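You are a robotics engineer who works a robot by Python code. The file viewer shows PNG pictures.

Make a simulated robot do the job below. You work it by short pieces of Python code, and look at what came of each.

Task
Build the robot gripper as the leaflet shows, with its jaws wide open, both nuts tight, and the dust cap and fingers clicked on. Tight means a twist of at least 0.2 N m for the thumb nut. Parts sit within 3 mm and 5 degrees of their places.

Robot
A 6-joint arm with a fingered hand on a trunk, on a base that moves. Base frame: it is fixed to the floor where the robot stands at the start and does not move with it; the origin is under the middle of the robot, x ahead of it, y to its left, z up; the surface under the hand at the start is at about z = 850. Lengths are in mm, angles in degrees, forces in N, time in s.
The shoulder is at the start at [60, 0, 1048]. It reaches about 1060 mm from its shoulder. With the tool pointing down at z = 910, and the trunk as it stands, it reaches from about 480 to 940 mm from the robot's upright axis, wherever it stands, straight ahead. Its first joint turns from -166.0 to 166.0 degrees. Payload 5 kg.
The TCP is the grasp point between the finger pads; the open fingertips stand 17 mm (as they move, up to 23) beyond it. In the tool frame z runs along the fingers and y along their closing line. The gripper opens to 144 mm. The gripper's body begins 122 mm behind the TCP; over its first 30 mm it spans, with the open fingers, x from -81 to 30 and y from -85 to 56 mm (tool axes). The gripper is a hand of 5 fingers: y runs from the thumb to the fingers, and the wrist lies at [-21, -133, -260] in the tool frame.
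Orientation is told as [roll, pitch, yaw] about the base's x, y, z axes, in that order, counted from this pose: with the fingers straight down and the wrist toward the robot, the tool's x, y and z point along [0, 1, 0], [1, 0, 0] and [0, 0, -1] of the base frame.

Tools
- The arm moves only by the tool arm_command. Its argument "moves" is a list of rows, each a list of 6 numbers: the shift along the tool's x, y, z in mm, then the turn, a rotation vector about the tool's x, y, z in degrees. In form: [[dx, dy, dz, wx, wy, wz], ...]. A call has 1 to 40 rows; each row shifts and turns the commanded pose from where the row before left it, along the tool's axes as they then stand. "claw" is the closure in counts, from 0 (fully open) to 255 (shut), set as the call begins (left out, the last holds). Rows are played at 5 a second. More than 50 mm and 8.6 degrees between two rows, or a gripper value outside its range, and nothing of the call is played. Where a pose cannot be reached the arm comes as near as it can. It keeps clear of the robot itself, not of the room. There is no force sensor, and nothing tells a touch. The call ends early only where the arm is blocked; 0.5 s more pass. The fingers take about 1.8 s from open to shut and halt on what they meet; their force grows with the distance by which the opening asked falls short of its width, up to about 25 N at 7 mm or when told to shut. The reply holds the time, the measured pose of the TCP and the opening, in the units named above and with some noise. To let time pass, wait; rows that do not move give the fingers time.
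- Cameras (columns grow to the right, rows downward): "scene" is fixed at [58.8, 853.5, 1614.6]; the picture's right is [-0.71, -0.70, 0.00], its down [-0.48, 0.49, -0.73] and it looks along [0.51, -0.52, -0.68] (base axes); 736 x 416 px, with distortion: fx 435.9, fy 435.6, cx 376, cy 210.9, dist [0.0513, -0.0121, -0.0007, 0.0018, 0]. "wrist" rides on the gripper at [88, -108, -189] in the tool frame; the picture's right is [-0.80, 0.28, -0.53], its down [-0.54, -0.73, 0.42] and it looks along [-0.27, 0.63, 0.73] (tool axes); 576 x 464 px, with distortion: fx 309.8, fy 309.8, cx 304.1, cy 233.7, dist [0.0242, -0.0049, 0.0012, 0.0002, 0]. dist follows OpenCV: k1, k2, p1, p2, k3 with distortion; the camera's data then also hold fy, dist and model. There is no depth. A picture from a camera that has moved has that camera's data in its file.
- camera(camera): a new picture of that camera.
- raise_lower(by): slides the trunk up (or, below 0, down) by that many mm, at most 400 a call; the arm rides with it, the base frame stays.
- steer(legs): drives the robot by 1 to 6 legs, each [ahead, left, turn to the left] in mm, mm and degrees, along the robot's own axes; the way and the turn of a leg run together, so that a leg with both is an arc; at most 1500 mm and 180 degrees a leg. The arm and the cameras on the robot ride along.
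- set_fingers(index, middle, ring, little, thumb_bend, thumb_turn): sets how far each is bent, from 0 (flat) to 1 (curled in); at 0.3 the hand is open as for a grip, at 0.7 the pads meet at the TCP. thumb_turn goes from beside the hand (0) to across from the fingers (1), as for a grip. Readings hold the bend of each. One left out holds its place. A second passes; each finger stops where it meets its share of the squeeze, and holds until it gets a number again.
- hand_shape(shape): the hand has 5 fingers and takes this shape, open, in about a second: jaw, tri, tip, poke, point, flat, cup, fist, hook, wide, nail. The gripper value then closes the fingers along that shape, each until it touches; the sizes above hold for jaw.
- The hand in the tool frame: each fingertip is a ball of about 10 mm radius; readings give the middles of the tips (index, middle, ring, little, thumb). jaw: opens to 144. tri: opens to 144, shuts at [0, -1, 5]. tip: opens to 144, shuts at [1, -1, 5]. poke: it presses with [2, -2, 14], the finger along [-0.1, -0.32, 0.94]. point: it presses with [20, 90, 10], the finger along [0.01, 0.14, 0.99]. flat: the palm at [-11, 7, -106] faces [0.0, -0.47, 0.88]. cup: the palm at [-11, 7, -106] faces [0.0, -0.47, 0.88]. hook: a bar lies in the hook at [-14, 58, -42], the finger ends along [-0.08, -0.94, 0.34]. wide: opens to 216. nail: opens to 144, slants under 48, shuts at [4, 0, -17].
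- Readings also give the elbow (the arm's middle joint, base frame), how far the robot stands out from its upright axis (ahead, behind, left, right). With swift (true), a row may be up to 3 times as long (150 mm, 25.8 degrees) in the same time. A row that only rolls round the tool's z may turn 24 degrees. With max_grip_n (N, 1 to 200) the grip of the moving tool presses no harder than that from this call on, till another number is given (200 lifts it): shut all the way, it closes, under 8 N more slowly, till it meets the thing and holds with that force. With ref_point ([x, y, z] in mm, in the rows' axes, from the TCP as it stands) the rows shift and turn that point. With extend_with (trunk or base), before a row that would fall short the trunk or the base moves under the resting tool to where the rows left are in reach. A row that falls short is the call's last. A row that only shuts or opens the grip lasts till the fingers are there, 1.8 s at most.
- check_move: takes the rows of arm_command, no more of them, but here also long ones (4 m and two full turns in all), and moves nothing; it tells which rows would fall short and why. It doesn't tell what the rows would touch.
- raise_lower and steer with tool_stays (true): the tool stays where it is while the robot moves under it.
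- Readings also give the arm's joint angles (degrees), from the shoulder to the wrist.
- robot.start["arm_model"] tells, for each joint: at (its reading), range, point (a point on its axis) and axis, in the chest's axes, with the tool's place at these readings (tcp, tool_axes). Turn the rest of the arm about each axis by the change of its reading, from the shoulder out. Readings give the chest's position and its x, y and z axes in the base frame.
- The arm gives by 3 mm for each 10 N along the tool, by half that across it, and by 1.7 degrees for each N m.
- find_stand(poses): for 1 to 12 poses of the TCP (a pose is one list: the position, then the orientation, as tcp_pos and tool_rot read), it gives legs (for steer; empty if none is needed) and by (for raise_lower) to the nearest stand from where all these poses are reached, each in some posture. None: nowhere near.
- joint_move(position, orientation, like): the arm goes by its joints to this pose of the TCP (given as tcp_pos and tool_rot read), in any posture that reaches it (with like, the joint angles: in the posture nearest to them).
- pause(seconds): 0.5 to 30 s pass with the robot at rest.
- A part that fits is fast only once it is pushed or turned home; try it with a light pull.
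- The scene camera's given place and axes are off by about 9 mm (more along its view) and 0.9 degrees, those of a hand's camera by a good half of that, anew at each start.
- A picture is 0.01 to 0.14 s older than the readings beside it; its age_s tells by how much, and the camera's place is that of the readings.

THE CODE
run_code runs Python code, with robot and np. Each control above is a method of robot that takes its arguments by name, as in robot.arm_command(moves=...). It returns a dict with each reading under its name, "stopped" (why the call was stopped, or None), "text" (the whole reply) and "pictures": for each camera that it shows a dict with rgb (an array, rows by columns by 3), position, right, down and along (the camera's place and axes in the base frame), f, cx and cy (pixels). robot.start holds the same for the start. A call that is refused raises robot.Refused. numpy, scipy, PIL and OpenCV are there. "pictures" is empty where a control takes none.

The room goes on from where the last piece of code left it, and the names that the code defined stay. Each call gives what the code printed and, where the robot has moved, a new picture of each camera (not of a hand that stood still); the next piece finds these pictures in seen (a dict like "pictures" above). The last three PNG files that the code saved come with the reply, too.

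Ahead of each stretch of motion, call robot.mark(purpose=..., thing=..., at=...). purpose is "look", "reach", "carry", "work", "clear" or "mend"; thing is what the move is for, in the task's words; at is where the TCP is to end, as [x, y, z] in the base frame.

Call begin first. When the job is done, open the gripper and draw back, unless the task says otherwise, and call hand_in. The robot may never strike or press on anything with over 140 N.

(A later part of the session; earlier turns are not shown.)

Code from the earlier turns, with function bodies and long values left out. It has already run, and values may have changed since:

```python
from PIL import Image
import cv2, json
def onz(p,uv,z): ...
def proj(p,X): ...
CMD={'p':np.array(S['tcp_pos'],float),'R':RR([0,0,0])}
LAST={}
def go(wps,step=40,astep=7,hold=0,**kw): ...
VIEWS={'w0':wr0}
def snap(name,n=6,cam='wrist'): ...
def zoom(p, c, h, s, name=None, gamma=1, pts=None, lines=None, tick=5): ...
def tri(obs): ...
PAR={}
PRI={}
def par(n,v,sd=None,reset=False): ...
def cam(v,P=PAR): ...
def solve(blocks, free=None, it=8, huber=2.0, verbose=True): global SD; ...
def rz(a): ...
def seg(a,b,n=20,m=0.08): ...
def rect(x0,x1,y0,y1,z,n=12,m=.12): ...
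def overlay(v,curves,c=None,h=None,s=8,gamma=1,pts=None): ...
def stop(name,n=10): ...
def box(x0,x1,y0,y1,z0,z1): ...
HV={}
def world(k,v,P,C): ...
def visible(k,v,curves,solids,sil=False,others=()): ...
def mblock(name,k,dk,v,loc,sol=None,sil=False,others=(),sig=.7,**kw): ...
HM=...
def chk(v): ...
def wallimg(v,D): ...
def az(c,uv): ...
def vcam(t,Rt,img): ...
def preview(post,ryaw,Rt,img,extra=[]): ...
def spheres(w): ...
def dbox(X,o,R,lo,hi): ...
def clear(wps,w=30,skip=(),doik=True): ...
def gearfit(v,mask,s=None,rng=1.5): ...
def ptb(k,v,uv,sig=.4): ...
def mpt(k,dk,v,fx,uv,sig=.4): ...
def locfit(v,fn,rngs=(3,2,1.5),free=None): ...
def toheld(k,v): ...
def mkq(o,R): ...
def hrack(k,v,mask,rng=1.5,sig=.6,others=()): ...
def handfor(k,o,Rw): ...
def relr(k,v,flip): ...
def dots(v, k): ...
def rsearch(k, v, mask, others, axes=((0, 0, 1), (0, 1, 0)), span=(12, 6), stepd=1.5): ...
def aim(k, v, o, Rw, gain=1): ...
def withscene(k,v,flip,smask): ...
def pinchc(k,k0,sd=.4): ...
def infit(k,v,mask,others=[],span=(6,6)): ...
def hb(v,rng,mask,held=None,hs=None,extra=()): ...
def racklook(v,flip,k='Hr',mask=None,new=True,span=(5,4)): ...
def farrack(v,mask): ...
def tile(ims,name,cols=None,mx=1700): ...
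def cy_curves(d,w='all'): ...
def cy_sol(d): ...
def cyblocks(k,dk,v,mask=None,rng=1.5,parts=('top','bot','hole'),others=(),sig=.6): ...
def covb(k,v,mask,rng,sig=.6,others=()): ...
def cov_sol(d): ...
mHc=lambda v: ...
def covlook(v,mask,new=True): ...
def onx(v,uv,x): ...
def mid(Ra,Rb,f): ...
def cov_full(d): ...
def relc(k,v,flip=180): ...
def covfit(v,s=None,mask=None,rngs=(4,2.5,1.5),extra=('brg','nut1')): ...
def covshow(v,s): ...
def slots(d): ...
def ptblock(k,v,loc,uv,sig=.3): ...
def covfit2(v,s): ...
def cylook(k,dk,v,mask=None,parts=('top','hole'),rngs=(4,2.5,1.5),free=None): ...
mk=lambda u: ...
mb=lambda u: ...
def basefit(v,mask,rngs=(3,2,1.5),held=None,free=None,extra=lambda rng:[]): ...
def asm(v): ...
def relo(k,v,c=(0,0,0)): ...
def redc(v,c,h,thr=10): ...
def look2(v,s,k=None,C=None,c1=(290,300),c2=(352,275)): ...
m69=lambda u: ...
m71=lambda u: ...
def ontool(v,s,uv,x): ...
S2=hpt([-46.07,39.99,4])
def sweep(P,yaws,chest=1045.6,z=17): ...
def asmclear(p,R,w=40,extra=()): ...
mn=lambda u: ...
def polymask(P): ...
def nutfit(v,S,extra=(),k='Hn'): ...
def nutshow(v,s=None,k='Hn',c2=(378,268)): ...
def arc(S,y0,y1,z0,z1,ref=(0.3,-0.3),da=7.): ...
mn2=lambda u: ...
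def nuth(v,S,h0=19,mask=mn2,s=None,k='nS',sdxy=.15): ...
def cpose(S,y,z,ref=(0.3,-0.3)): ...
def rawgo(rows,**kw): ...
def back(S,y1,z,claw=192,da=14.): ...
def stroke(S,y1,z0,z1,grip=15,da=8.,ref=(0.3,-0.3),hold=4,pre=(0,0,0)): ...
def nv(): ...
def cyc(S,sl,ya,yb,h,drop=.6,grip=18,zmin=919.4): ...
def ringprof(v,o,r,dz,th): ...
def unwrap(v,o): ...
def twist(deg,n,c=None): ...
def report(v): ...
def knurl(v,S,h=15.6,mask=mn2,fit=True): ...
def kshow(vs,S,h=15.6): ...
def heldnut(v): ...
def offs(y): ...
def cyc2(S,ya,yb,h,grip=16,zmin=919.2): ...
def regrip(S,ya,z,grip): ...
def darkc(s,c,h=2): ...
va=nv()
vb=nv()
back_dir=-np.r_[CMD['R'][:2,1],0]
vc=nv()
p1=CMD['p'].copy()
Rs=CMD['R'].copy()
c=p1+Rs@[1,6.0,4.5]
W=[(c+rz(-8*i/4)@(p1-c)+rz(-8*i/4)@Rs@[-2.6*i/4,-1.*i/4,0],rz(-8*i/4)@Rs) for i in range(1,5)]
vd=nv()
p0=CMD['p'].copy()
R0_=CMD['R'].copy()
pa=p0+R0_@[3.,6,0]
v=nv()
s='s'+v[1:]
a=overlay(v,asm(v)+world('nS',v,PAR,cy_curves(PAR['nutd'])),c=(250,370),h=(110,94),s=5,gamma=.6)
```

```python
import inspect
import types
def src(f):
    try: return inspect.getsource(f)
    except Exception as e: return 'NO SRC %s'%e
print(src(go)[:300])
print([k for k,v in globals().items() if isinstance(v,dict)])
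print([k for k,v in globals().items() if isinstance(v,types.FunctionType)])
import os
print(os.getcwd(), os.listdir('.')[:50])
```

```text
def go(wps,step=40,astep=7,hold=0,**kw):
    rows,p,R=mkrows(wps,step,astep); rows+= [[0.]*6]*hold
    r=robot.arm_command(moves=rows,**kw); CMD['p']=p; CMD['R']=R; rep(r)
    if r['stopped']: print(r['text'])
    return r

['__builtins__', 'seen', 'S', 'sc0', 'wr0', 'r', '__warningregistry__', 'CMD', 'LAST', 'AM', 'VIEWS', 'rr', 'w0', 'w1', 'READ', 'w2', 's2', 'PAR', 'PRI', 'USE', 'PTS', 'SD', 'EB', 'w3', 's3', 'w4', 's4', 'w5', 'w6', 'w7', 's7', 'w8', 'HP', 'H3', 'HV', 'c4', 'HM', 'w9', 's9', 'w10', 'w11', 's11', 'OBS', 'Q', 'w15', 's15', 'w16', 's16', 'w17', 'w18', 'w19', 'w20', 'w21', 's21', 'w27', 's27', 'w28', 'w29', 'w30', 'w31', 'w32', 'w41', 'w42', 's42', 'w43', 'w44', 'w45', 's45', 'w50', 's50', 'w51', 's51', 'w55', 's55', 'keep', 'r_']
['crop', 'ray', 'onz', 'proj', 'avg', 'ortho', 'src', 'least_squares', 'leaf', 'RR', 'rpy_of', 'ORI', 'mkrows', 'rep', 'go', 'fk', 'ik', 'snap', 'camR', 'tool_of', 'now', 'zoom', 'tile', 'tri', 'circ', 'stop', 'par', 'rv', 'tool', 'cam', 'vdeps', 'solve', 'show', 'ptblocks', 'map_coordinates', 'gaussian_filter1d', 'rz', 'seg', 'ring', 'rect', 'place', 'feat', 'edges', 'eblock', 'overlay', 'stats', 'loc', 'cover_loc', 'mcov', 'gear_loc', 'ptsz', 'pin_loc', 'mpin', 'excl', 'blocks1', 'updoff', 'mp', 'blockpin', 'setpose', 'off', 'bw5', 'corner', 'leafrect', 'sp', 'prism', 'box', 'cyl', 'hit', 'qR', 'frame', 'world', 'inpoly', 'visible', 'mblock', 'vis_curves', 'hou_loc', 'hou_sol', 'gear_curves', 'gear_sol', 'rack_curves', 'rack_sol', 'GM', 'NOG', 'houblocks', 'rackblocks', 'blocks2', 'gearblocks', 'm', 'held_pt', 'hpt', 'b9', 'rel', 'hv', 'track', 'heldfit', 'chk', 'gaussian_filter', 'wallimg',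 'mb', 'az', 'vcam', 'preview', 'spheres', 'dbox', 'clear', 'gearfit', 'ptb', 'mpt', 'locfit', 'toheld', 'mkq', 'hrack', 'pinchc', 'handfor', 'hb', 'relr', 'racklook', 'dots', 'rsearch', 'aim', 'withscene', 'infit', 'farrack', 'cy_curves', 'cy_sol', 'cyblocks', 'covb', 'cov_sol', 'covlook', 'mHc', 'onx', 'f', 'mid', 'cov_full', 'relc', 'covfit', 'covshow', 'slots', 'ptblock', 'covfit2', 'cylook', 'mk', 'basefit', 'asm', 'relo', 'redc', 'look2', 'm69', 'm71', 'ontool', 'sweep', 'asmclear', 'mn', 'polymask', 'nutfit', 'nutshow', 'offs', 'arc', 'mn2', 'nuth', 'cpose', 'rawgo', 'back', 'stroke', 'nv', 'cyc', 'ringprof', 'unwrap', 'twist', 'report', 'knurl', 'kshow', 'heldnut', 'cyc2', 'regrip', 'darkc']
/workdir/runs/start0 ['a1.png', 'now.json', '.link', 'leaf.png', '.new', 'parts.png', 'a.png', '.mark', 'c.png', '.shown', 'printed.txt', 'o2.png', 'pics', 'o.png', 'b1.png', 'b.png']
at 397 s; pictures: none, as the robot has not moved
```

View /workdir/runs/start0/leaf.png

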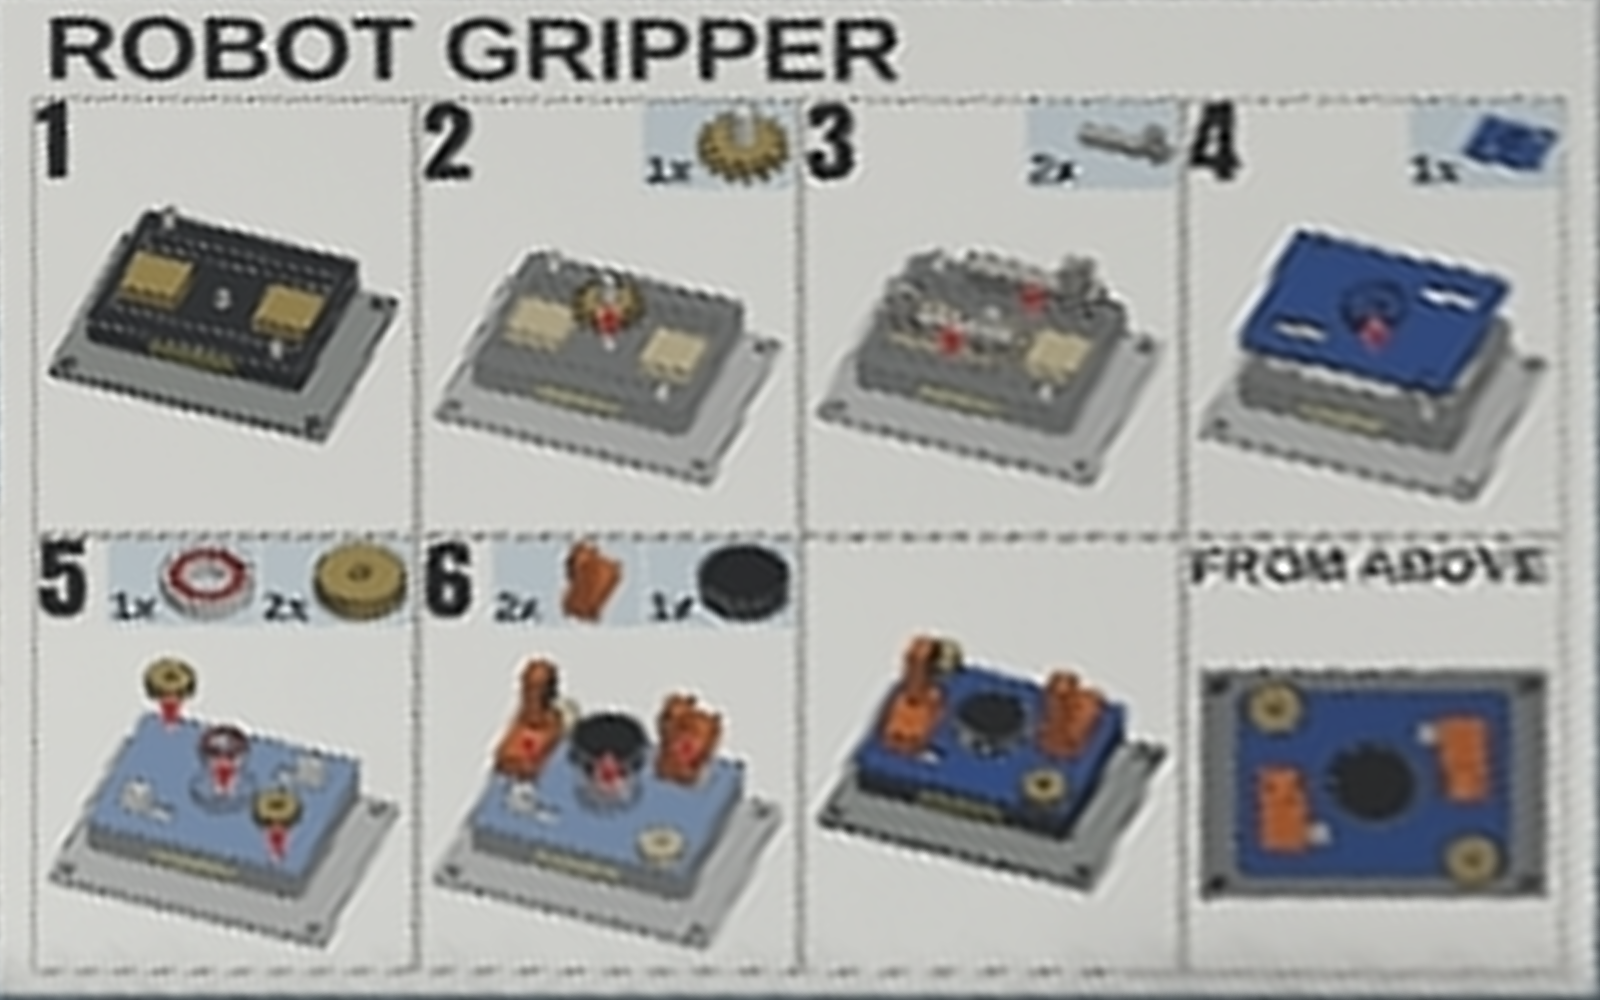

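```python
def views_of(X,minpx=30):
    out=[]
    for v in VIEWS:
        if v[0]!='w' or 'd_'+v not in PAR: continue
        try:
            c=cam(v); uv=proj(c,np.array([X],float)).ravel(); d=np.array(X)-c['position']
        except Exception as e: continue
        if d@c['along']>30 and minpx<uv[0]<576-minpx and minpx<uv[1]<464-minpx:
            n=np.linalg.norm(d); out.append((v,uv.round().astype(int).tolist(),round(n),round(np.degrees(np.arctan2(-d[1],-d[0]))),round(np.degrees(np.arcsin(-d[2]/n))),round(float(np.abs(PAR['d_'+v]).sum()),1)))
    return out
for X in [(625,345,885),(408,180,885)]:
    print(X); 
    for o in views_of(X): print(o)
Image.fromarray(VIEWS['s129']['rgb']).resize((1472,832),Image.LANCZOS).save('a.png')
Image.fromarray(VIEWS['w129']['rgb']).resize((1152,928),Image.LANCZOS).save('b.png')
```

```text
(625, 345, 885)
('w1', [125, 224], 369, -133, 63, 2.1)
('w2', [102, 224], 262, -115, 64, 1.2)
('w3', [95, 172], 225, -112, 56, 1.0)
('w8', [341, 353], 369, 158, 51, 1.3)
('w9', [417, 355], 381, 150, 39, 2.5)
('w10', [421, 353], 377, 151, 38, 2.6)
('w11', [423, 352], 376, 151, 37, 1.2)
('w12', [422, 351], 375, 151, 38, 1.4)
('w13', [424, 351], 373, 151, 37, 1.1)
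('w14', [432, 351], 367, 151, 36, 1.5)
('w15', [408, 354], 387, 151, 40, 0.7)
('w32', [201, 152], 407, 118, 40, 1.7)
('w33', [201, 142], 400, 118, 39, 1.9)
('w34', [203, 138], 397, 119, 38, 3.4)
('w35', [204, 138], 395, 118, 38, 3.9)
('w36', [204, 137], 394, 119, 38, 4.1)
('w37', [204, 137], 392, 119, 38, 4.2)
('w38', [203, 136], 388, 119, 38, 3.0)
('w39', [204, 131], 390, 118, 37, 2.7)
('w40', [204, 131], 391, 118, 37, 2.1)
('w41', [205, 157], 413, 118, 41, 3.0)
('w42', [124, 200], 239, 177, 60, 4.1)
('w43', [135, 176], 208, 176, 56, 2.6)
('w44', [134, 173], 208, 176, 55, 0.0)
('w45', [128, 198], 231, 176, 59, 0.0)
('w46', [130, 176], 210, 176, 54, 1.5)
('w47', [132, 175], 212, 176, 54, 1.6)
('w48', [133, 173], 210, 175, 53, 0.8)
('w49', [133, 177], 212, 175, 53, 2.4)
('w50', [129, 191], 225, 175, 56, 0.0)
('w51', [129, 191], 226, 177, 58, 1.7)
('w52', [127, 167], 204, -180, 57, 1.0)
('w53', [127, 153], 190, -179, 54, 2.2)
('w54', [127, 150], 189, -179, 54, 1.5)
('w55', [128, 169], 204, -180, 57, 0.0)
('w56', [127, 169], 204, -180, 57, 0.0)
('w57', [127, 169], 204, -180, 57, 0.0)
('w58', [416, 425], 360, 155, 44, 1.9)
('w59', [437, 434], 349, 155, 43, 1.8)
('w60', [444, 433], 345, 155, 42, 1.3)
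('w66', [431, 432], 353, 156, 41, 1.7)
('w69', [429, 431], 352, 157, 41, 1.6)
('w70', [429, 431], 342, 157, 41, 3.3)
('w71', [430, 411], 337, 160, 41, 3.2)
('w80', [206, 123], 326, 122, 43, 1.5)
('w82', [187, 120], 319, 121, 44, 2.2)
('w83', [165, 124], 310, 118, 46, 2.7)
('w84', [161, 121], 310, 119, 46, 2.4)
('w85', [160, 122], 309, 118, 46, 3.1)
('w86', [159, 120], 309, 119, 46, 3.4)
('w88', [162, 122], 309, 118, 46, 1.9)
('w89', [172, 131], 311, 117, 46, 1.4)
('w90', [226, 123], 337, 125, 42, 2.3)
('w91', [347, 184], 379, 143, 35, 2.6)
('w92', [342, 193], 381, 144, 34, 1.3)
('w93', [300, 162], 368, 135, 35, 1.7)
('w94', [288, 153], 364, 135, 36, 2.9)
('w95', [288, 153], 364, 135, 36, 5.2)
('w96', [285, 154], 365, 135, 36, 5.6)
('w97', [341, 192], 380, 143, 34, 2.4)
('w98', [341, 190], 383, 144, 33, 4.6)
('w99', [290, 154], 366, 133, 35, 3.6)
('w100', [403, 186], 403, -169, 28, 1.5)
('w101', [418, 175], 393, -169, 25, 2.9)
('w102', [368, 209], 433, -169, 35, 0.0)
('w106', [345, 177], 390, 107, 35, 2.2)
('w108', [345, 176], 389, 106, 35, 3.0)
('w110', [344, 174], 388, 106, 35, 2.5)
('w112', [345, 173], 387, 106, 35, 2.5)
('w114', [346, 174], 388, 106, 35, 1.9)
('w116', [345, 175], 388, 106, 35, 1.9)
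('w118', [345, 174], 388, 106, 34, 1.9)
('w120', [346, 173], 386, 106, 35, 2.1)
('w126', [449, 411], 372, 138, 36, 3.4)
('w127', [441, 335], 390, 131, 34, 4.1)
('w128', [434, 310], 395, 129, 34, 4.1)
('w129', [394, 312], 412, 129, 40, 3.1)
(408, 180, 885)
('w32', [383, 153], 517, 81, 30, 1.7)
('w33', [387, 145], 511, 81, 29, 1.9)
('w34', [391, 143], 507, 81, 29, 3.4)
('w35', [392, 143], 507, 81, 29, 3.9)
('w36', [393, 142], 505, 81, 29, 4.1)
('w37', [393, 143], 503, 81, 29, 4.2)
('w38', [394, 142], 500, 81, 28, 3.0)
('w39', [395, 139], 503, 81, 28, 2.7)
('w40', [394, 139], 504, 81, 28, 2.1)
('w41', [384, 158], 521, 81, 31, 3.0)
('w80', [407, 216], 439, 76, 30, 1.5)
('w82', [397, 201], 436, 75, 31, 2.2)
('w83', [384, 186], 434, 72, 31, 2.7)
('w84', [382, 183], 433, 72, 31, 2.4)
('w85', [382, 183], 433, 72, 31, 3.1)
('w86', [381, 182], 433, 72, 31, 3.4)
('w88', [383, 184], 433, 72, 31, 1.9)
('w89', [388, 186], 438, 71, 31, 1.4)
('w90', [416, 234], 438, 79, 31, 2.3)
('w91', [473, 405], 414, 95, 32, 2.6)
('w92', [476, 411], 413, 96, 31, 1.3)
('w93', [456, 329], 432, 90, 29, 1.7)
('w94', [447, 315], 429, 89, 30, 2.9)
('w95', [447, 316], 430, 89, 30, 5.2)
('w96', [443, 316], 431, 89, 30, 5.6)
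('w97', [475, 411], 413, 96, 31, 2.4)
('w98', [474, 406], 415, 97, 30, 4.6)
('w99', [450, 310], 437, 88, 29, 3.6)
('w106', [489, 284], 536, 75, 25, 2.2)
('w108', [488, 281], 537, 75, 24, 3.0)
('w110', [487, 279], 536, 75, 24, 2.5)
('w112', [488, 278], 536, 75, 24, 2.5)
('w114', [489, 279], 537, 75, 24, 1.9)
('w116', [489, 279], 536, 75, 24, 1.9)
('w118', [488, 279], 536, 75, 24, 1.9)
('w120', [490, 279], 535, 75, 24, 2.1)
at 397 s; pictures: a.png, b.png
```

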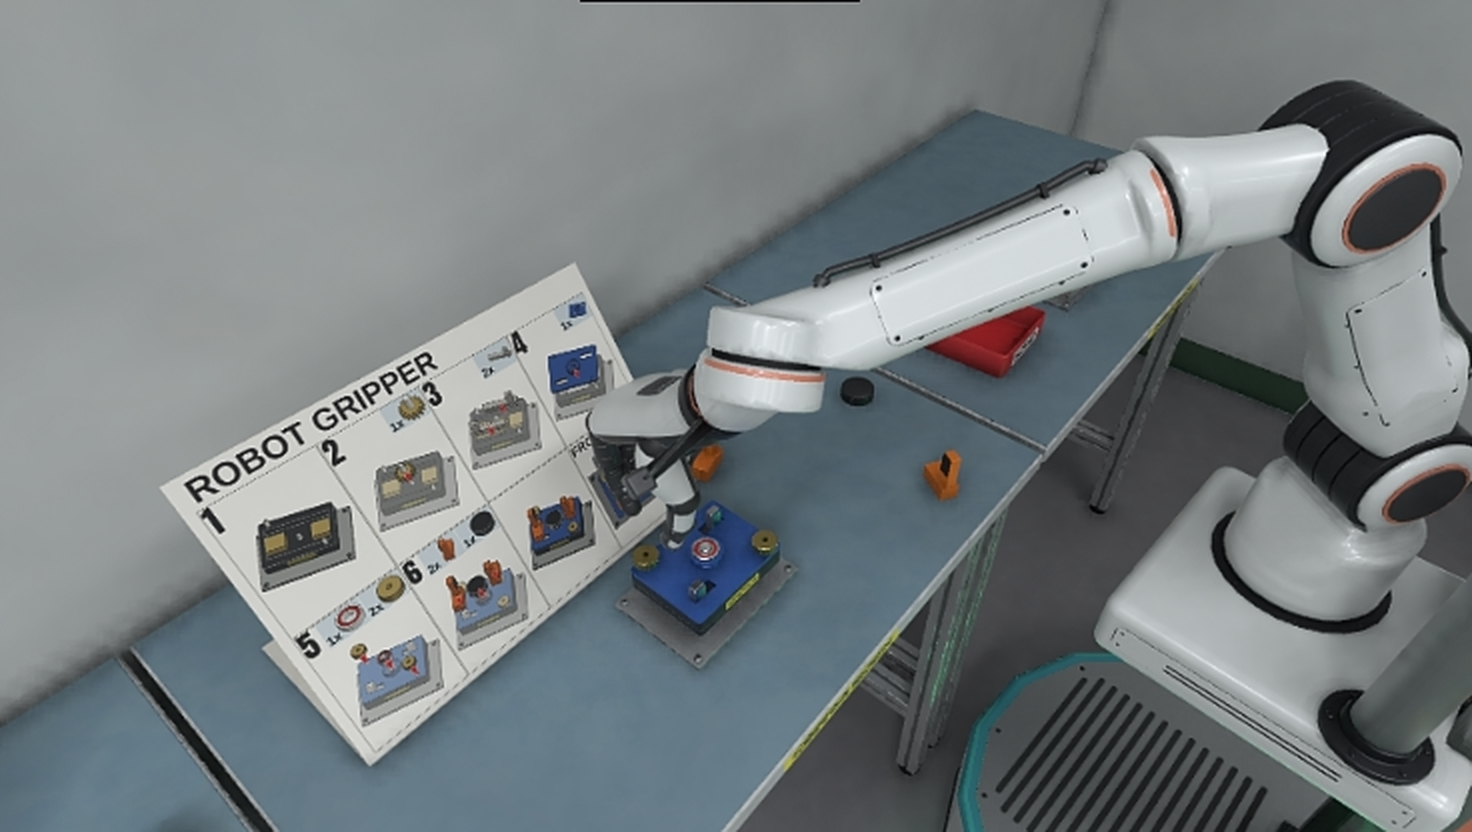

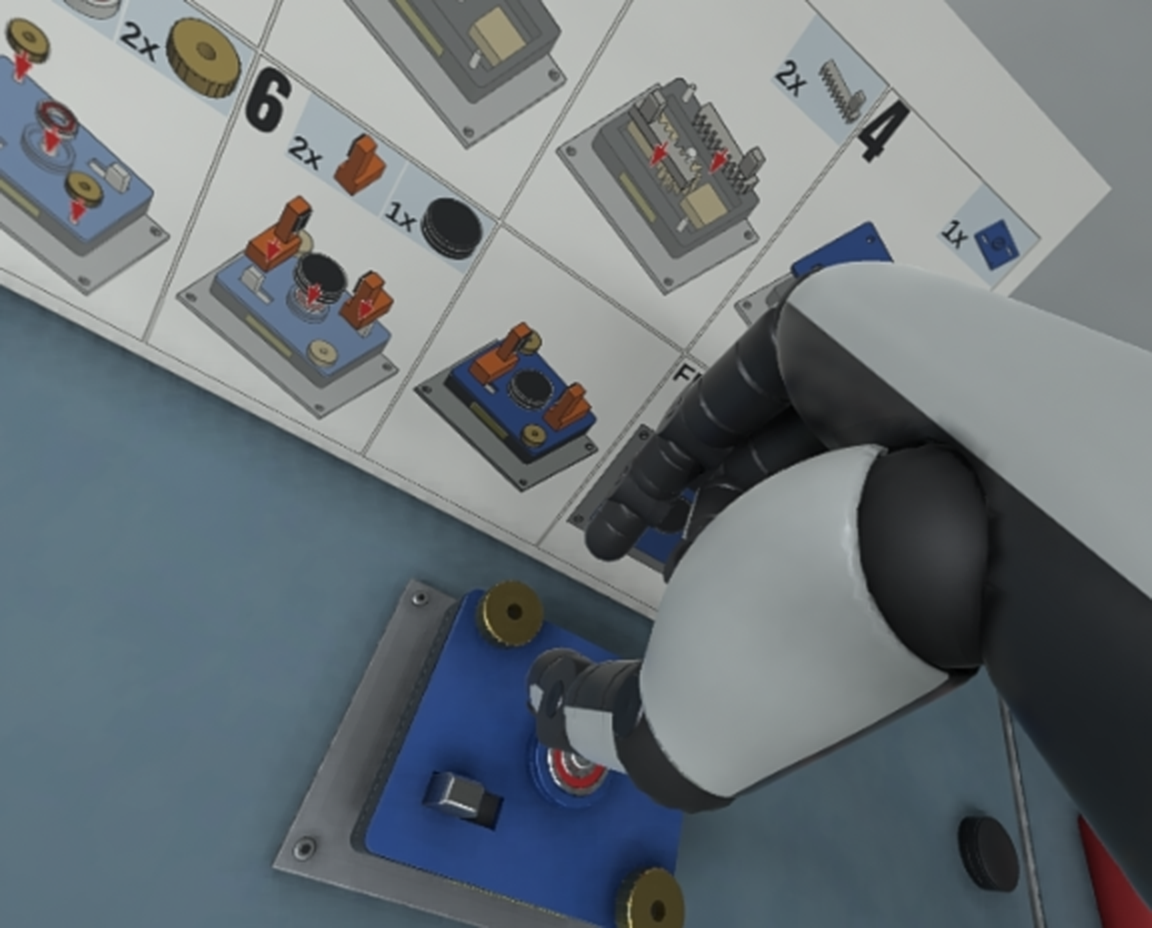

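```python
def zv(v,X,mm=55,out=420,gamma=1):
    c=cam(v); uv=proj(c,np.array([X],float)).ravel(); d=(np.array(X)-c['position'])@c['along']; h=int(mm*c['f']/d); s=max(1,out//(2*h))
    im=zoom(c,uv,h,s,gamma=gamma,tick=10); cv2.putText(im,v,(30,im.shape[0]-10),0,.7,(255,255,255),2); return im
tile([zv(v,(625,345,885),out=560) for v in ['w1','w2','w3','w42','w54','w80','w84','w97','s129']],'a.png',3)
tile([zv(v,(408,180,885),out=560) for v in ['w80','w84','w89','w91','w94','w97','w99','w90','s129']],'b.png',3)
```

```text
at 397 s; pictures: a.png, b.png
```

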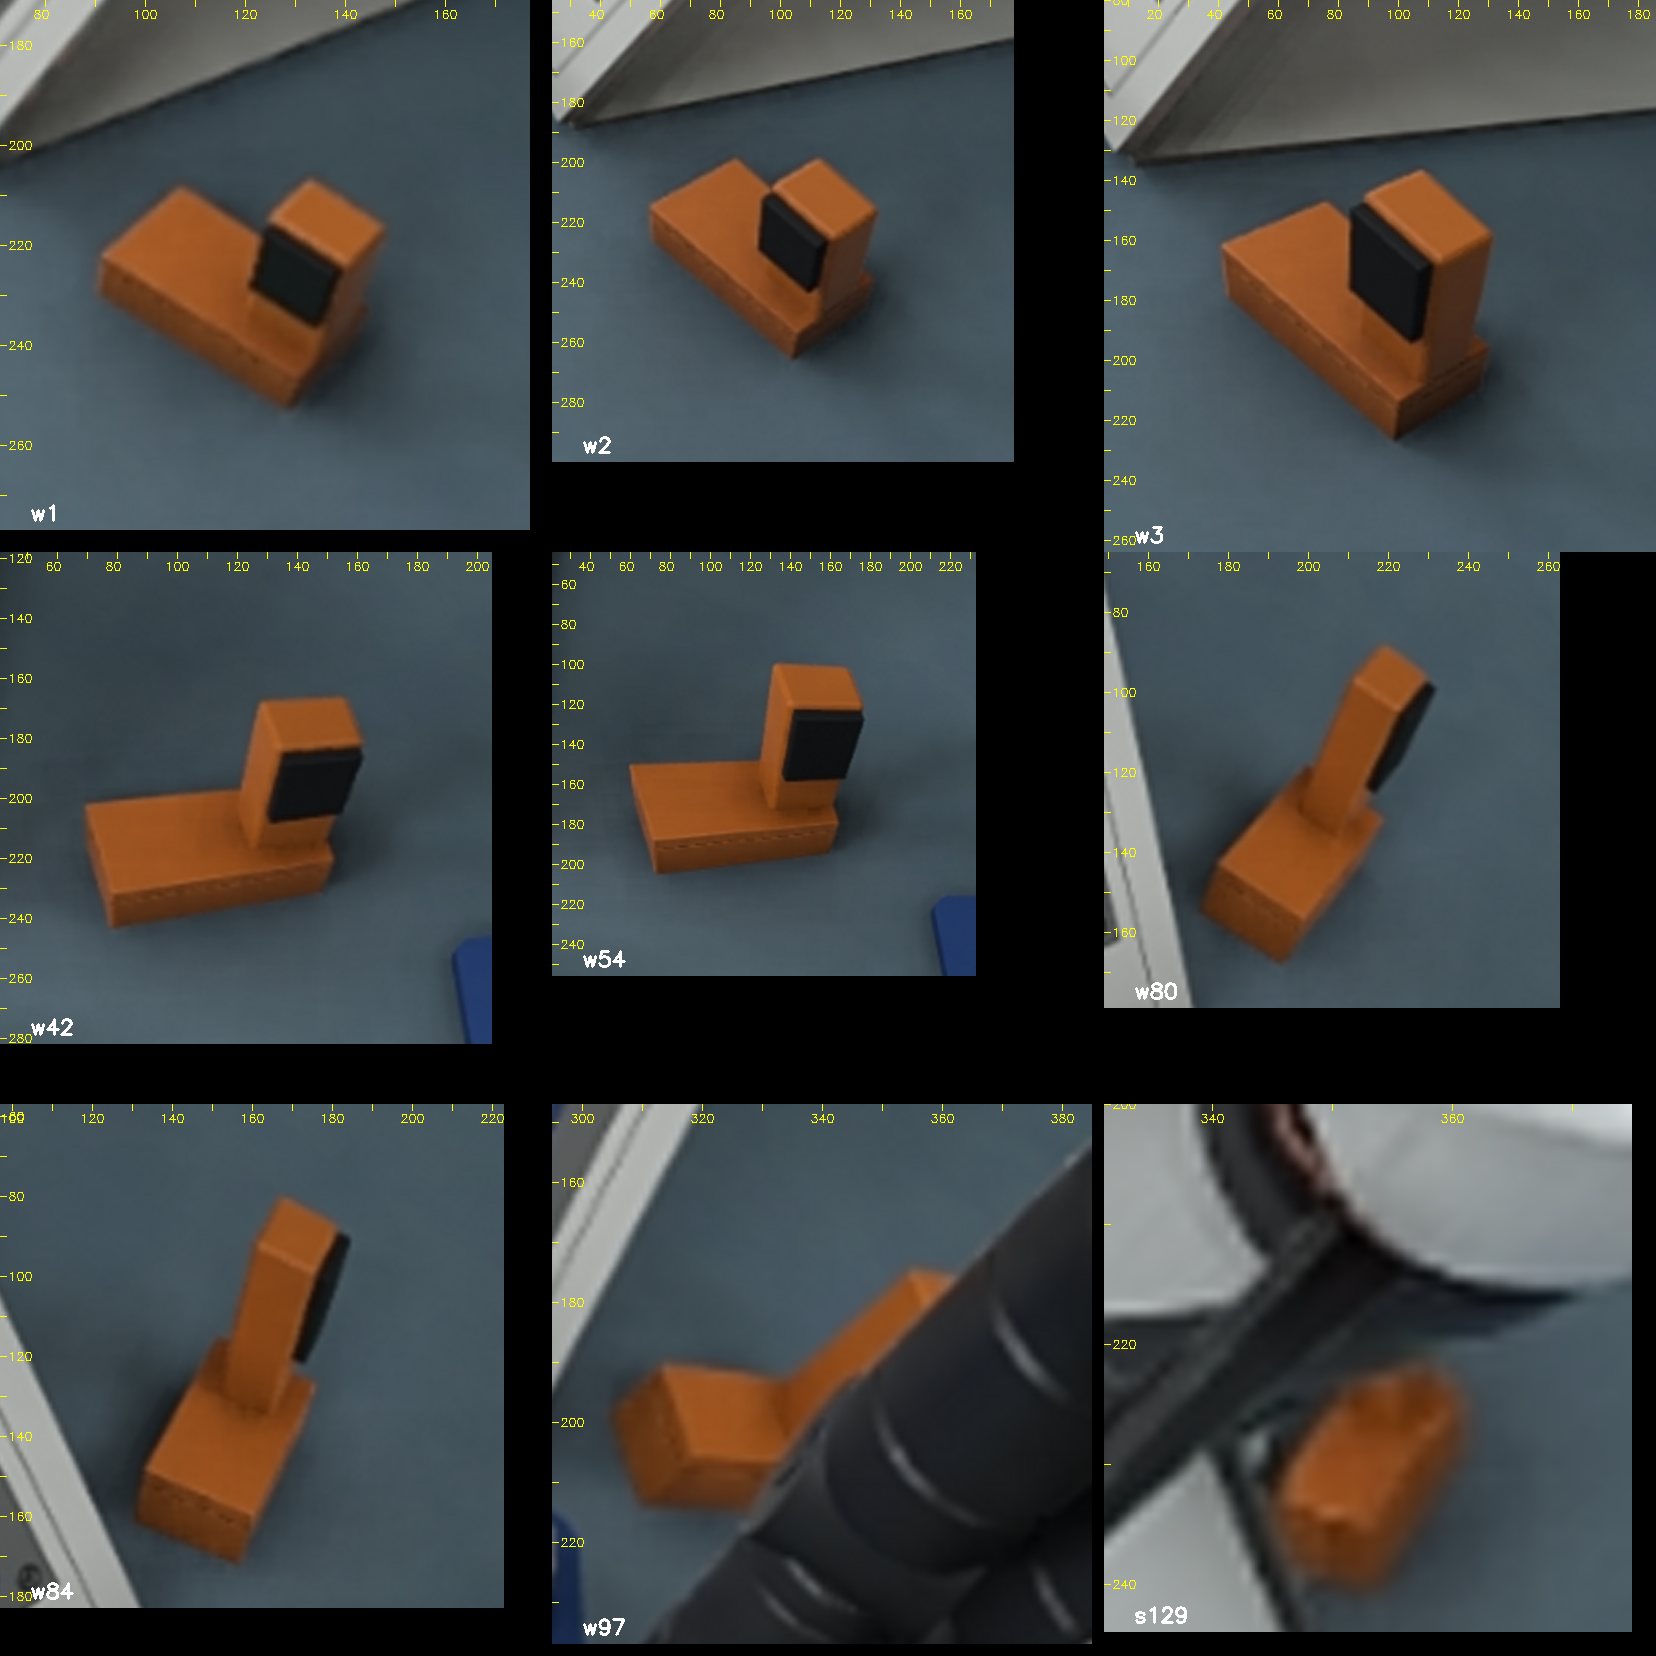

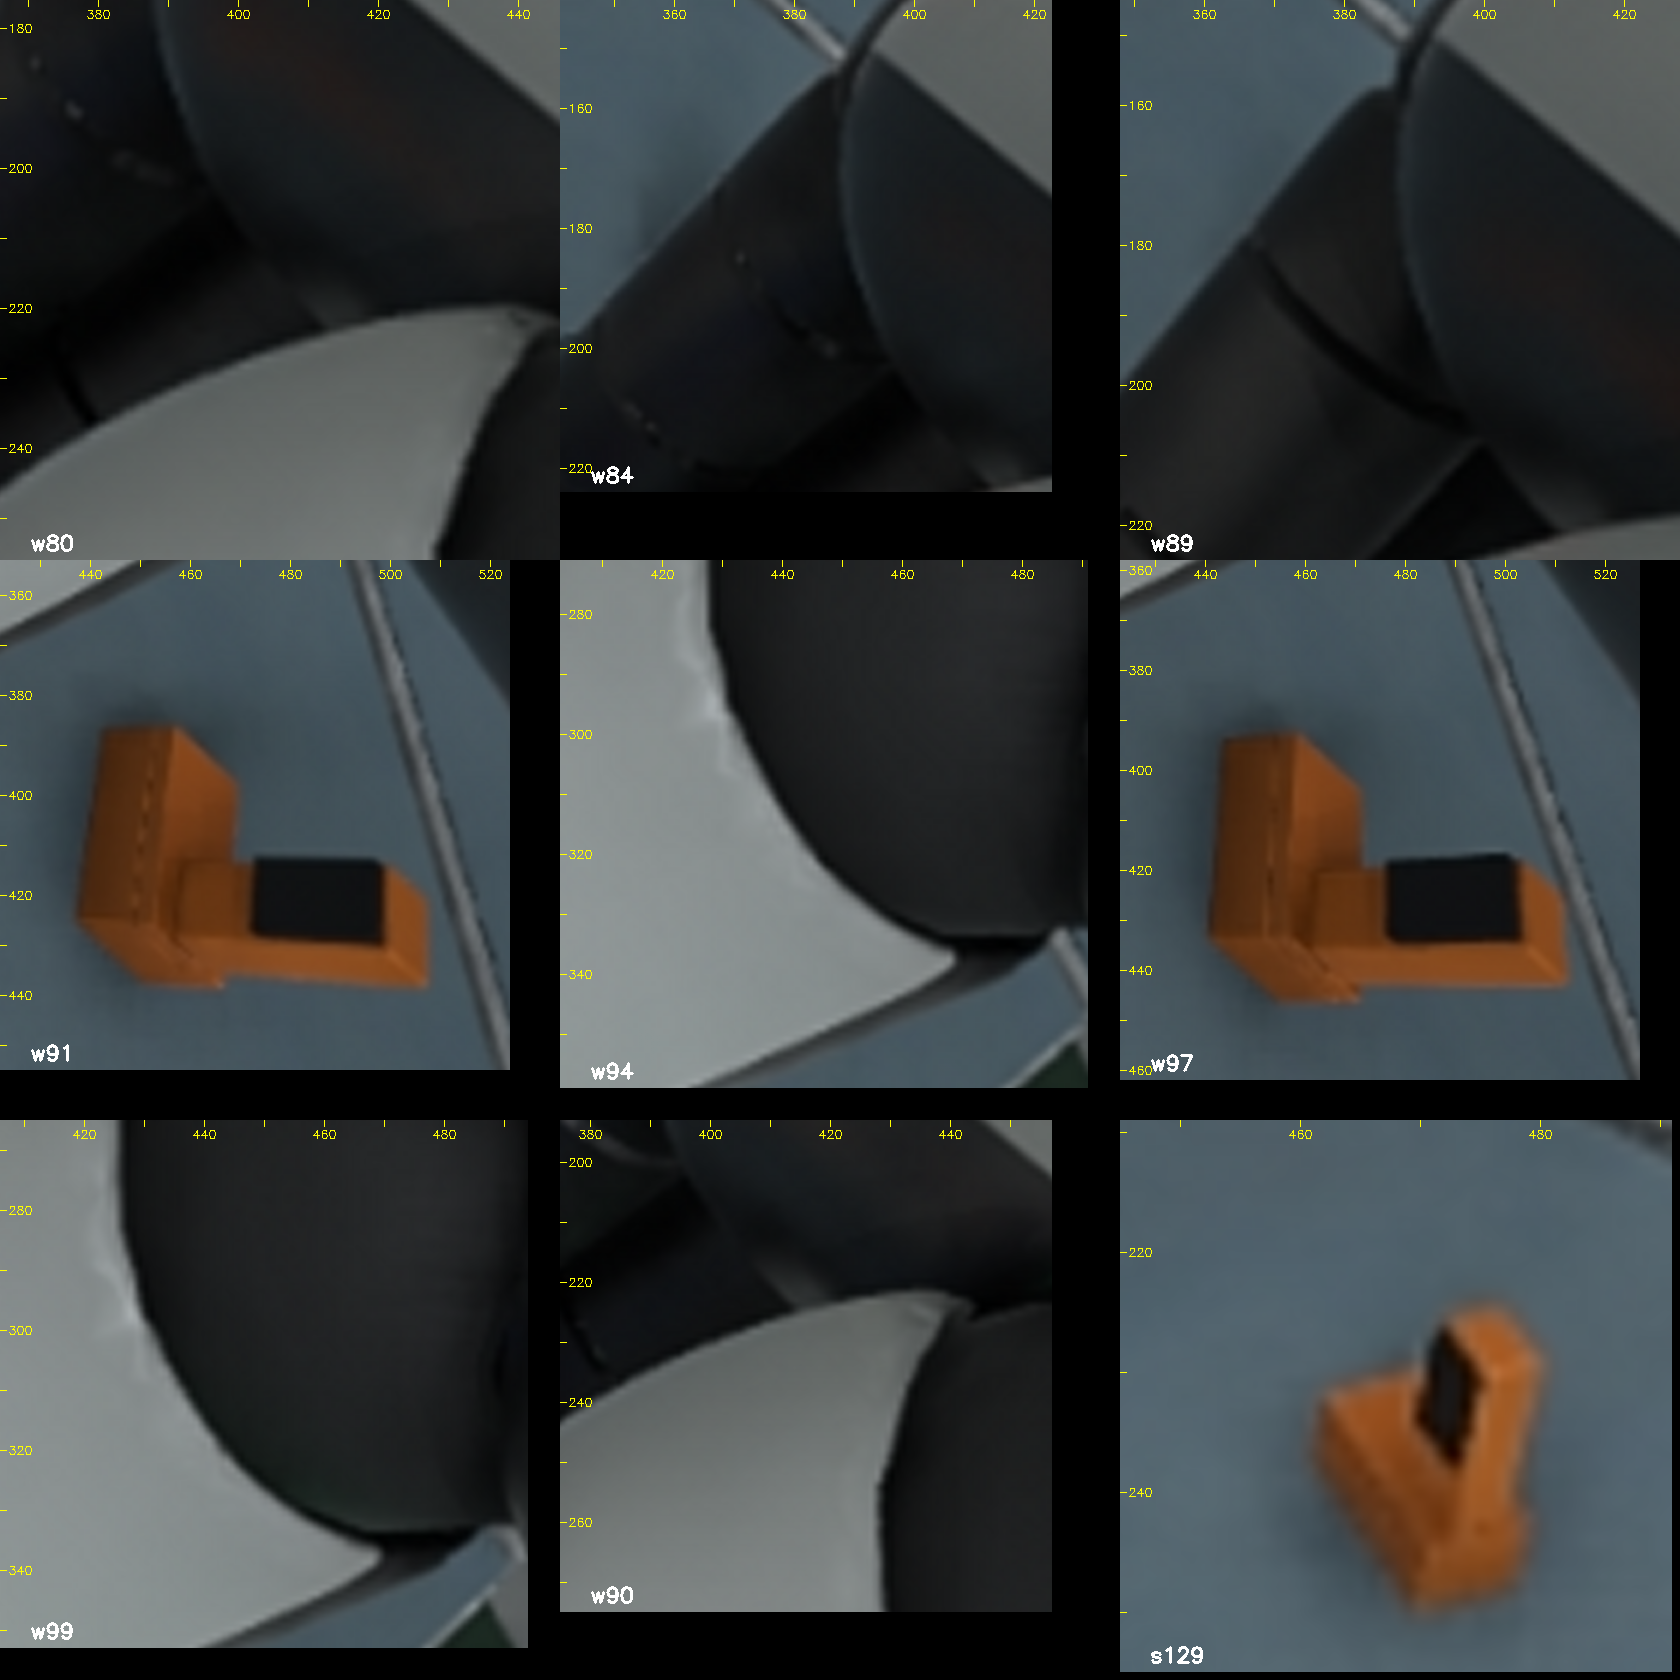

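```python
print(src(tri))
pairs={'ut_back_far':((107.7,136.7),(132.5,100)),'ut_back_end':((131.7,158.3),(169,102)),'ut_front_end':((112.7,166),(176,122.5)),'ut_front_far':((88.7,145.3),(140,123)),
'bt_back_far':((75.7,147.7),(60,150.5)),'bt_front_far':((41,162),(71,188.5)),'bt_front_end':((100,213.3),(163.5,177.5)),'bb_front_end':((99.3,226.3),(161,194)),'bb_front_far':((43,177.3),(73,204.5))}
for k,(a,b) in pairs.items(): print(k,tri([(cam('w3'),a),(cam('w54'),b)]))
```

```text
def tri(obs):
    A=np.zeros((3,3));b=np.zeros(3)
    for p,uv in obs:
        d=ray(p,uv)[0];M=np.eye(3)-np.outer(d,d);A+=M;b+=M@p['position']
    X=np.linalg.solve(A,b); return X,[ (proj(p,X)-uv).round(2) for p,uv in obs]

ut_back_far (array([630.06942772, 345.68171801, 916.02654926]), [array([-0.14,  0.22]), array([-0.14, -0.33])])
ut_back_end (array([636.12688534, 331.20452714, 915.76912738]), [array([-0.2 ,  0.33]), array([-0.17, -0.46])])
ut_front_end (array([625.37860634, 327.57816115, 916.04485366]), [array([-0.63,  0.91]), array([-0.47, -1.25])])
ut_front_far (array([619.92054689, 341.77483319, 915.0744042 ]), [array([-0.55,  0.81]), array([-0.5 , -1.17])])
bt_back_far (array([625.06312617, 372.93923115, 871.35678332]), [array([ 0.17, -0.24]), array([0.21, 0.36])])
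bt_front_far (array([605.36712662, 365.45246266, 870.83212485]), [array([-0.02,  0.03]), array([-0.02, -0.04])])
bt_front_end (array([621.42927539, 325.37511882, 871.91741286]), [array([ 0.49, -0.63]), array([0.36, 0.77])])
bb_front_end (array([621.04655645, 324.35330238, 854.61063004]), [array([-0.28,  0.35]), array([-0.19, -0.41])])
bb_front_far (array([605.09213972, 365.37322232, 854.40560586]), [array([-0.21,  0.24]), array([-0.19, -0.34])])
at 397 s; pictures: none, as the robot has not moved
```

```python
# finger local: x toward pad, y along base (upright centre at y=0), z up from the bottom
# d=[hw,y0,y1,hb,ux0,ux1,uh,H,px,pz0,pz1,ph]
par('fd',[11,-35,9.5,18,-6,6,8,62,8,34,61,8],[3,4,3,4,3,3,3,4,3,5,4,3],reset=True)
def f_sol(d): return [box(-d[0],d[0],d[1],d[2],0,d[3]),box(d[4],d[5],-d[6],d[6],d[3],d[7]),box(d[5],d[8],-d[11],d[11],d[9],d[10])]
def vert(xs,ys,z0,z1,n=14,m=.12): return [seg((x,y,z0),(x,y,z1),n,m) for x in xs for y in ys]
def f_loc(d,w='all'):
    C=[]
    if w in('all','body'):
        C+=rect(-d[0],d[0],d[1],d[2],d[3],30,.08)+vert((-d[0],d[0]),(d[1],d[2]),0,d[3])
        C+=rect(d[4],d[5],-d[6],d[6],d[7],14,.14)+vert((d[4],),(-d[6],d[6]),d[3],d[7],30,.06)+vert((d[5],),(-d[6],d[6]),d[3],d[9],12,.12)
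    if w in('all','bot'): C+=rect(-d[0],d[0],d[1],d[2],0,30,.08)
    if w in('all','pad'):
        C+=vert((d[8],d[5]+.02),(-d[11],d[11]),d[9],d[10],20,.1)+[seg((d[8],-d[11],d[9]),(d[8],d[11],d[9]),14,.14),seg((d[5]+.02,-d[11],d[10]),(d[5]+.02,d[11],d[10]),14,.14)]
    return C
par('fA',[628,336.5,851.6,-158.5],[5,5,1.0,5],reset=True)
def fblocks(k,v,rng=1.5,mask=None,others=(),sig=.6,parts=('body','bot','pad')):
    B=[]
    for w in parts:
        B.append(mblock(k+w,k,'fd',v,lambda d,w=w:f_loc(d,w),f_sol,sil=(w=='body'),others=others,mode='rgb',rng=rng,mask=mask,thr=6,sig=sig*(1.3 if w=='bot' else 1)))
    if 'body' in parts: B.append(mblock(k+'in',k,'fd',v,lambda d:f_loc(d,'body'),f_sol,others=others,mode='rgb',rng=min(rng,1.5),mask=mask,thr=4,sig=sig*2))
    return B
def fshow(k,v,s=5,gamma=1,c=None,h=None,extra=[]):
    C=f_loc(PAR['fd']); ok=visible(k,v,C,f_sol(PAR['fd'])); W=world(k,v,PAR,C); L=[];i=0
    for X in W:
        o=ok[i:i+len(X)]; i+=len(X)
        if o.sum()>1:
            idx=np.where(o)[0]
            for g in np.split(idx,np.where(np.diff(idx)>1)[0]+1):
                if len(g)>1: L.append(X[g])
    return overlay(v,L+extra,c=c,h=h,s=s,gamma=gamma)
VA=['w1','w2','w3','w42','w43','w46','w52','w54','w80','w84','w89','w90']
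saved={v:PAR['d_'+v].copy() for v in VA}
for rng in (5,3,2):
    B=sum([fblocks('fA',v,rng) for v in VA],[]); solve(B,free=['fA','fd'],it=4)
print(PAR['fA'].round(2),PAR['fd'].round(2))
tile([fshow('fA',v,5) for v in ['w1','w2','w3','w42','w54','w80','w84','w90']],'a.png',3)
print(PRI['d_w54'],PRI['d_w3'])
```

```text
cost 5713.0
cost 3534.0
cost 3176.9
[ 628.18  336.89  851.69 -158.57] [ 10.7  -35.22   8.3   19.35  -5.67   6.33   7.94  63.58   7.73  36.9   63.76   7.79]
(array([0., 0., 0., 0., 0., 0.]), array([0.8 , 0.8 , 0.8 , 0.06, 0.06, 0.06])) (array([0., 0., 0., 0., 0., 0.]), array([0.8 , 0.8 , 0.8 , 0.06, 0.06, 0.06]))
at 397 s; pictures: a.png
```

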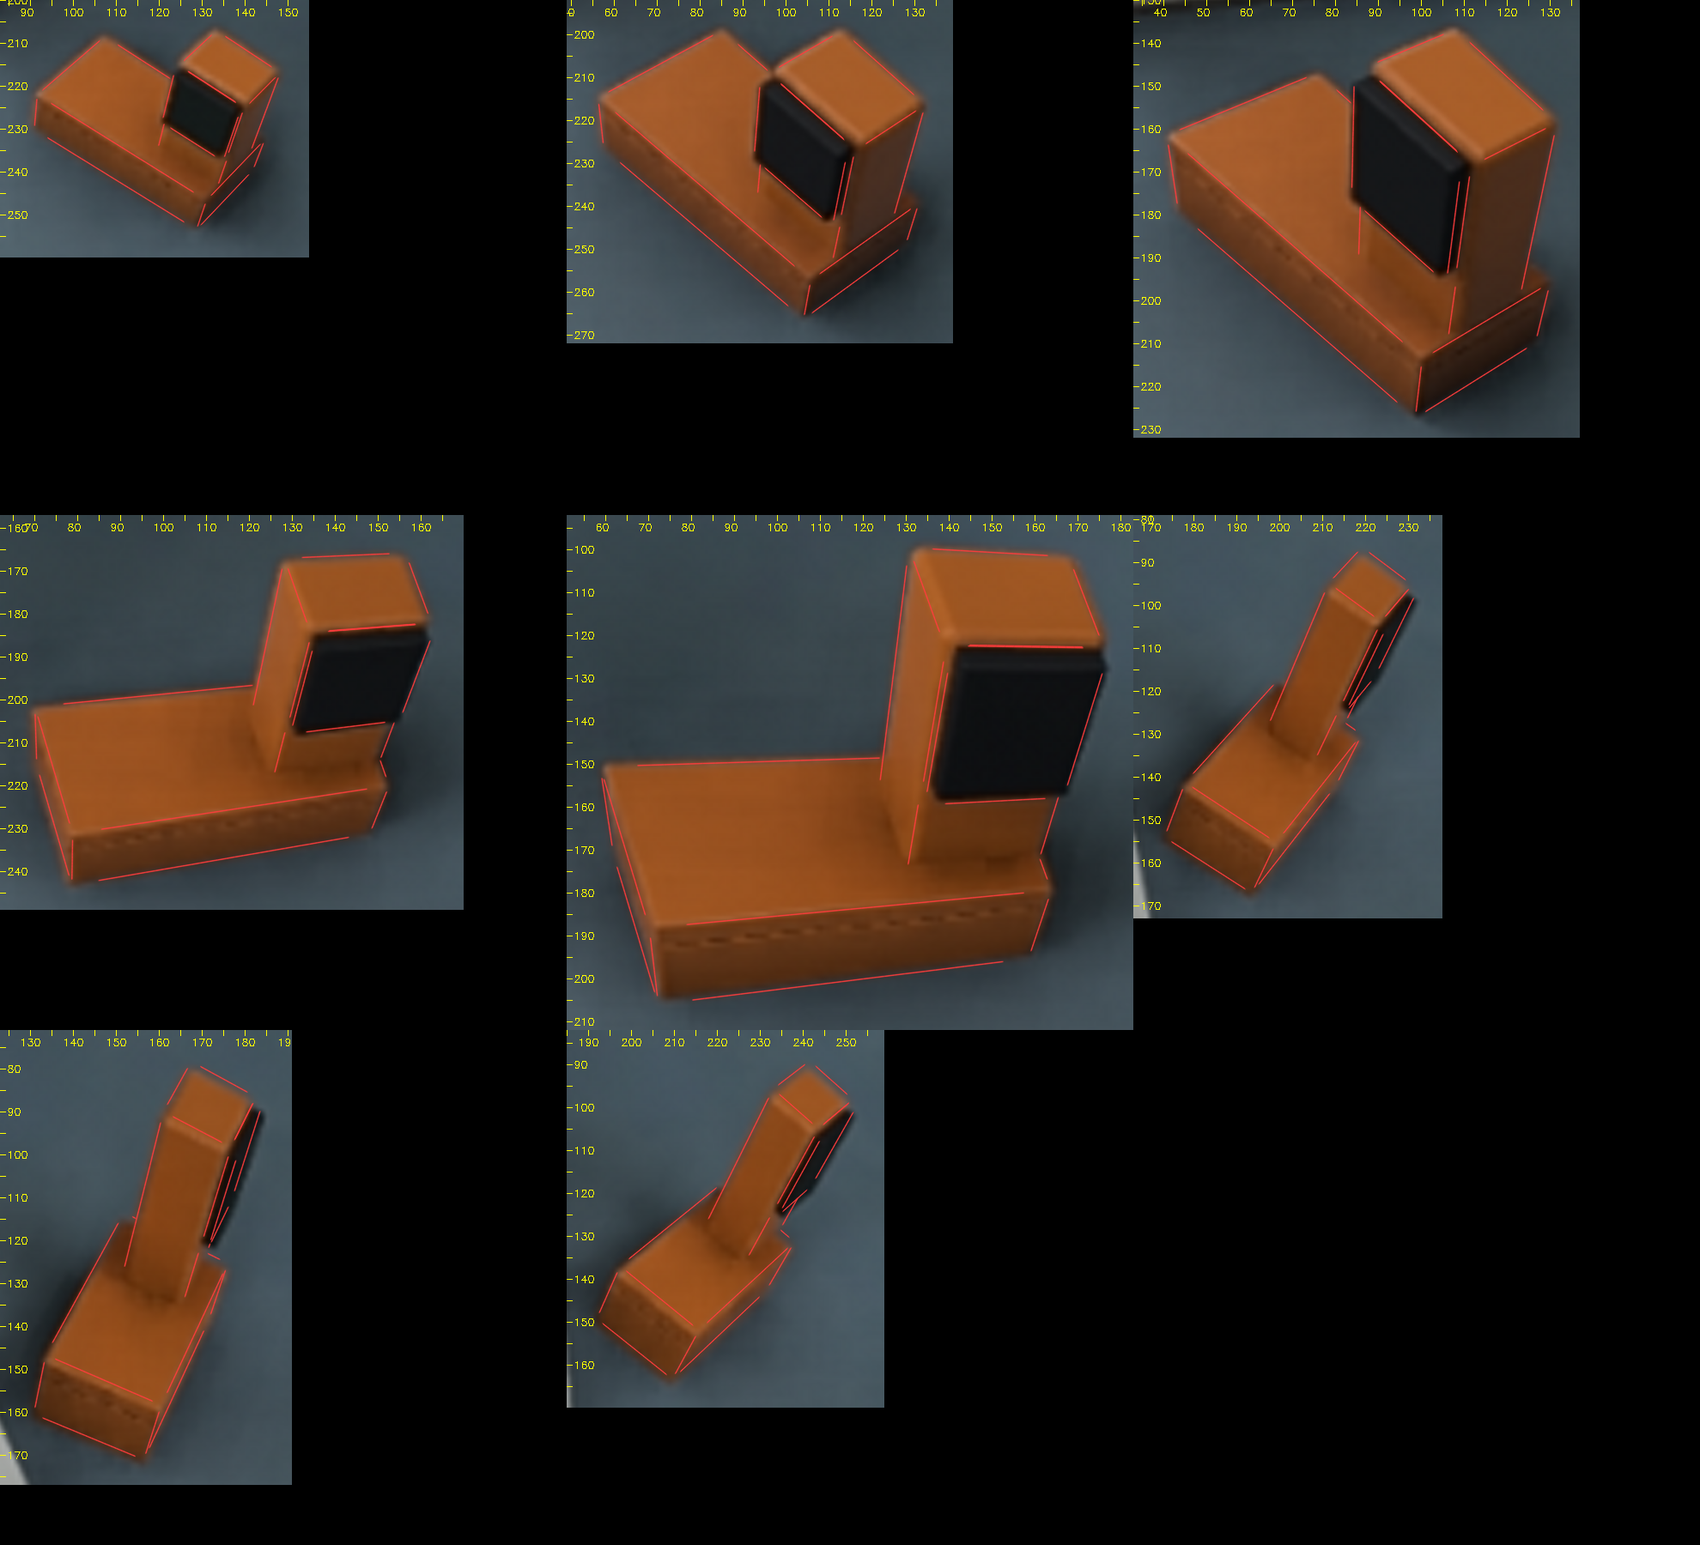

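```python
for rng in (2,1.5,1.2):
    B=sum([fblocks('fA',v,rng) for v in VA],[]); solve(B,free=['fA','fd']+['d_'+v for v in VA],it=4)
print(PAR['fA'].round(2),PAR['fd'].round(2)); print(SD['fd'].round(2))
for v in VA: print(v,(PAR['d_'+v]-saved[v]).round(2))
imsA=[fshow('fA',v,5) for v in ['w3','w54','w84']]
fAfree=PAR['fA'].copy()
for v in VA: PAR['d_'+v][:]=saved[v]
B=sum([fblocks('fA',v,2) for v in VA],[]); solve(B,free=['fA'],it=4); print(PAR['fA'].round(2))
# finger B first guess
print(onz(cam('w91'),np.array([[437.5,424.5],[442.5,387],[451,438.5]]),851.5))
print(onz(cam('w91'),np.array([[507.5,438.5],[507.5,421],[499,430]]),915.2))
print(onz(cam('s129'),np.array([[470,250],[462,239],[478,247]]),851.5))
tile(imsA,'a.png',3)
print(PAR['rackd'],PAR['houd'],PAR['covd'],PAR['capd'])
```

```text
cost 1592.4
cost 1043.0
cost 812.9
[ 629.04  337.74  850.8  -158.53] [ 10.91 -35.4    8.46  18.84  -5.58   6.37   8.06  63.68   8.2   37.31  63.64   7.77]
[0.03 0.07 0.04 0.1  0.05 0.05 0.02 0.15 0.05 0.15 0.17 0.03]
w1 [ 0.3   0.01  0.14  0.01  0.03 -0.01]
w2 [ 0.38 -0.   -0.01  0.06 -0.08  0.01]
w3 [ 0.47 -0.04  0.15  0.01 -0.01  0.06]
w42 [ 0.44  0.54  0.43 -0.02  0.01  0.06]
w43 [ 0.52  0.34  0.44 -0.05  0.03 -0.  ]
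w46 [-0.26  0.97  0.34 -0.04 -0.   -0.04]
w52 [-0.24  0.87  0.37 -0.03  0.02  0.13]
w54 [-0.22  0.95  0.27 -0.07  0.06  0.07]
w80 [ 0.76  1.07  0.53  0.02 -0.12  0.  ]
w84 [ 0.81  0.67  0.28  0.11 -0.18  0.02]
w89 [ 0.13 -0.64  0.94  0.12 -0.06  0.1 ]
w90 [ 1.43  0.74  0.7   0.14  0.02 -0.15]
cost 2641.4
[ 628.4   337.24  851.33 -158.51]
[[388.44366371 198.37679522 851.5       ]
 [426.13736562 179.68228081 851.5       ]
 [376.94311373 179.53686084 851.5       ]]
[[380.7837498  185.93892186 915.2       ]
 [394.85962141 178.58888141 915.2       ]
 [386.72399997 196.49296657 915.2       ]]
[[387.06427654 196.00109166 851.5       ]
 [421.55545685 179.99520906 851.5       ]
 [379.1724075  175.01673424 851.5       ]]
[-13.16035125  -5.60300468   6.27296131  10.65660021   6.81269599   4.97137947  23.29326047  11.51325754   1.08543133   3.45767542] [ 79.91496058  59.53804365 -44.12676713  62.96502317  49.35332126  55.38068562  32.03697417  22.93500618  15.15109538  -0.29153003  46.0733907   39.98666946  16.3755933
   2.8541153   -1.4369364    3.13888286 -11.        ] [63.21734321 49.30372942 46.02734119 40.01617711  3.13424346 20.17260357 49.86200461 21.08785687 31.9844356  17.80567604 14.18138509 10.99428149  6.39967711  6.70272289] [21.86203521 13.88959213  0.        ]
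at 397 s; pictures: a.png
```

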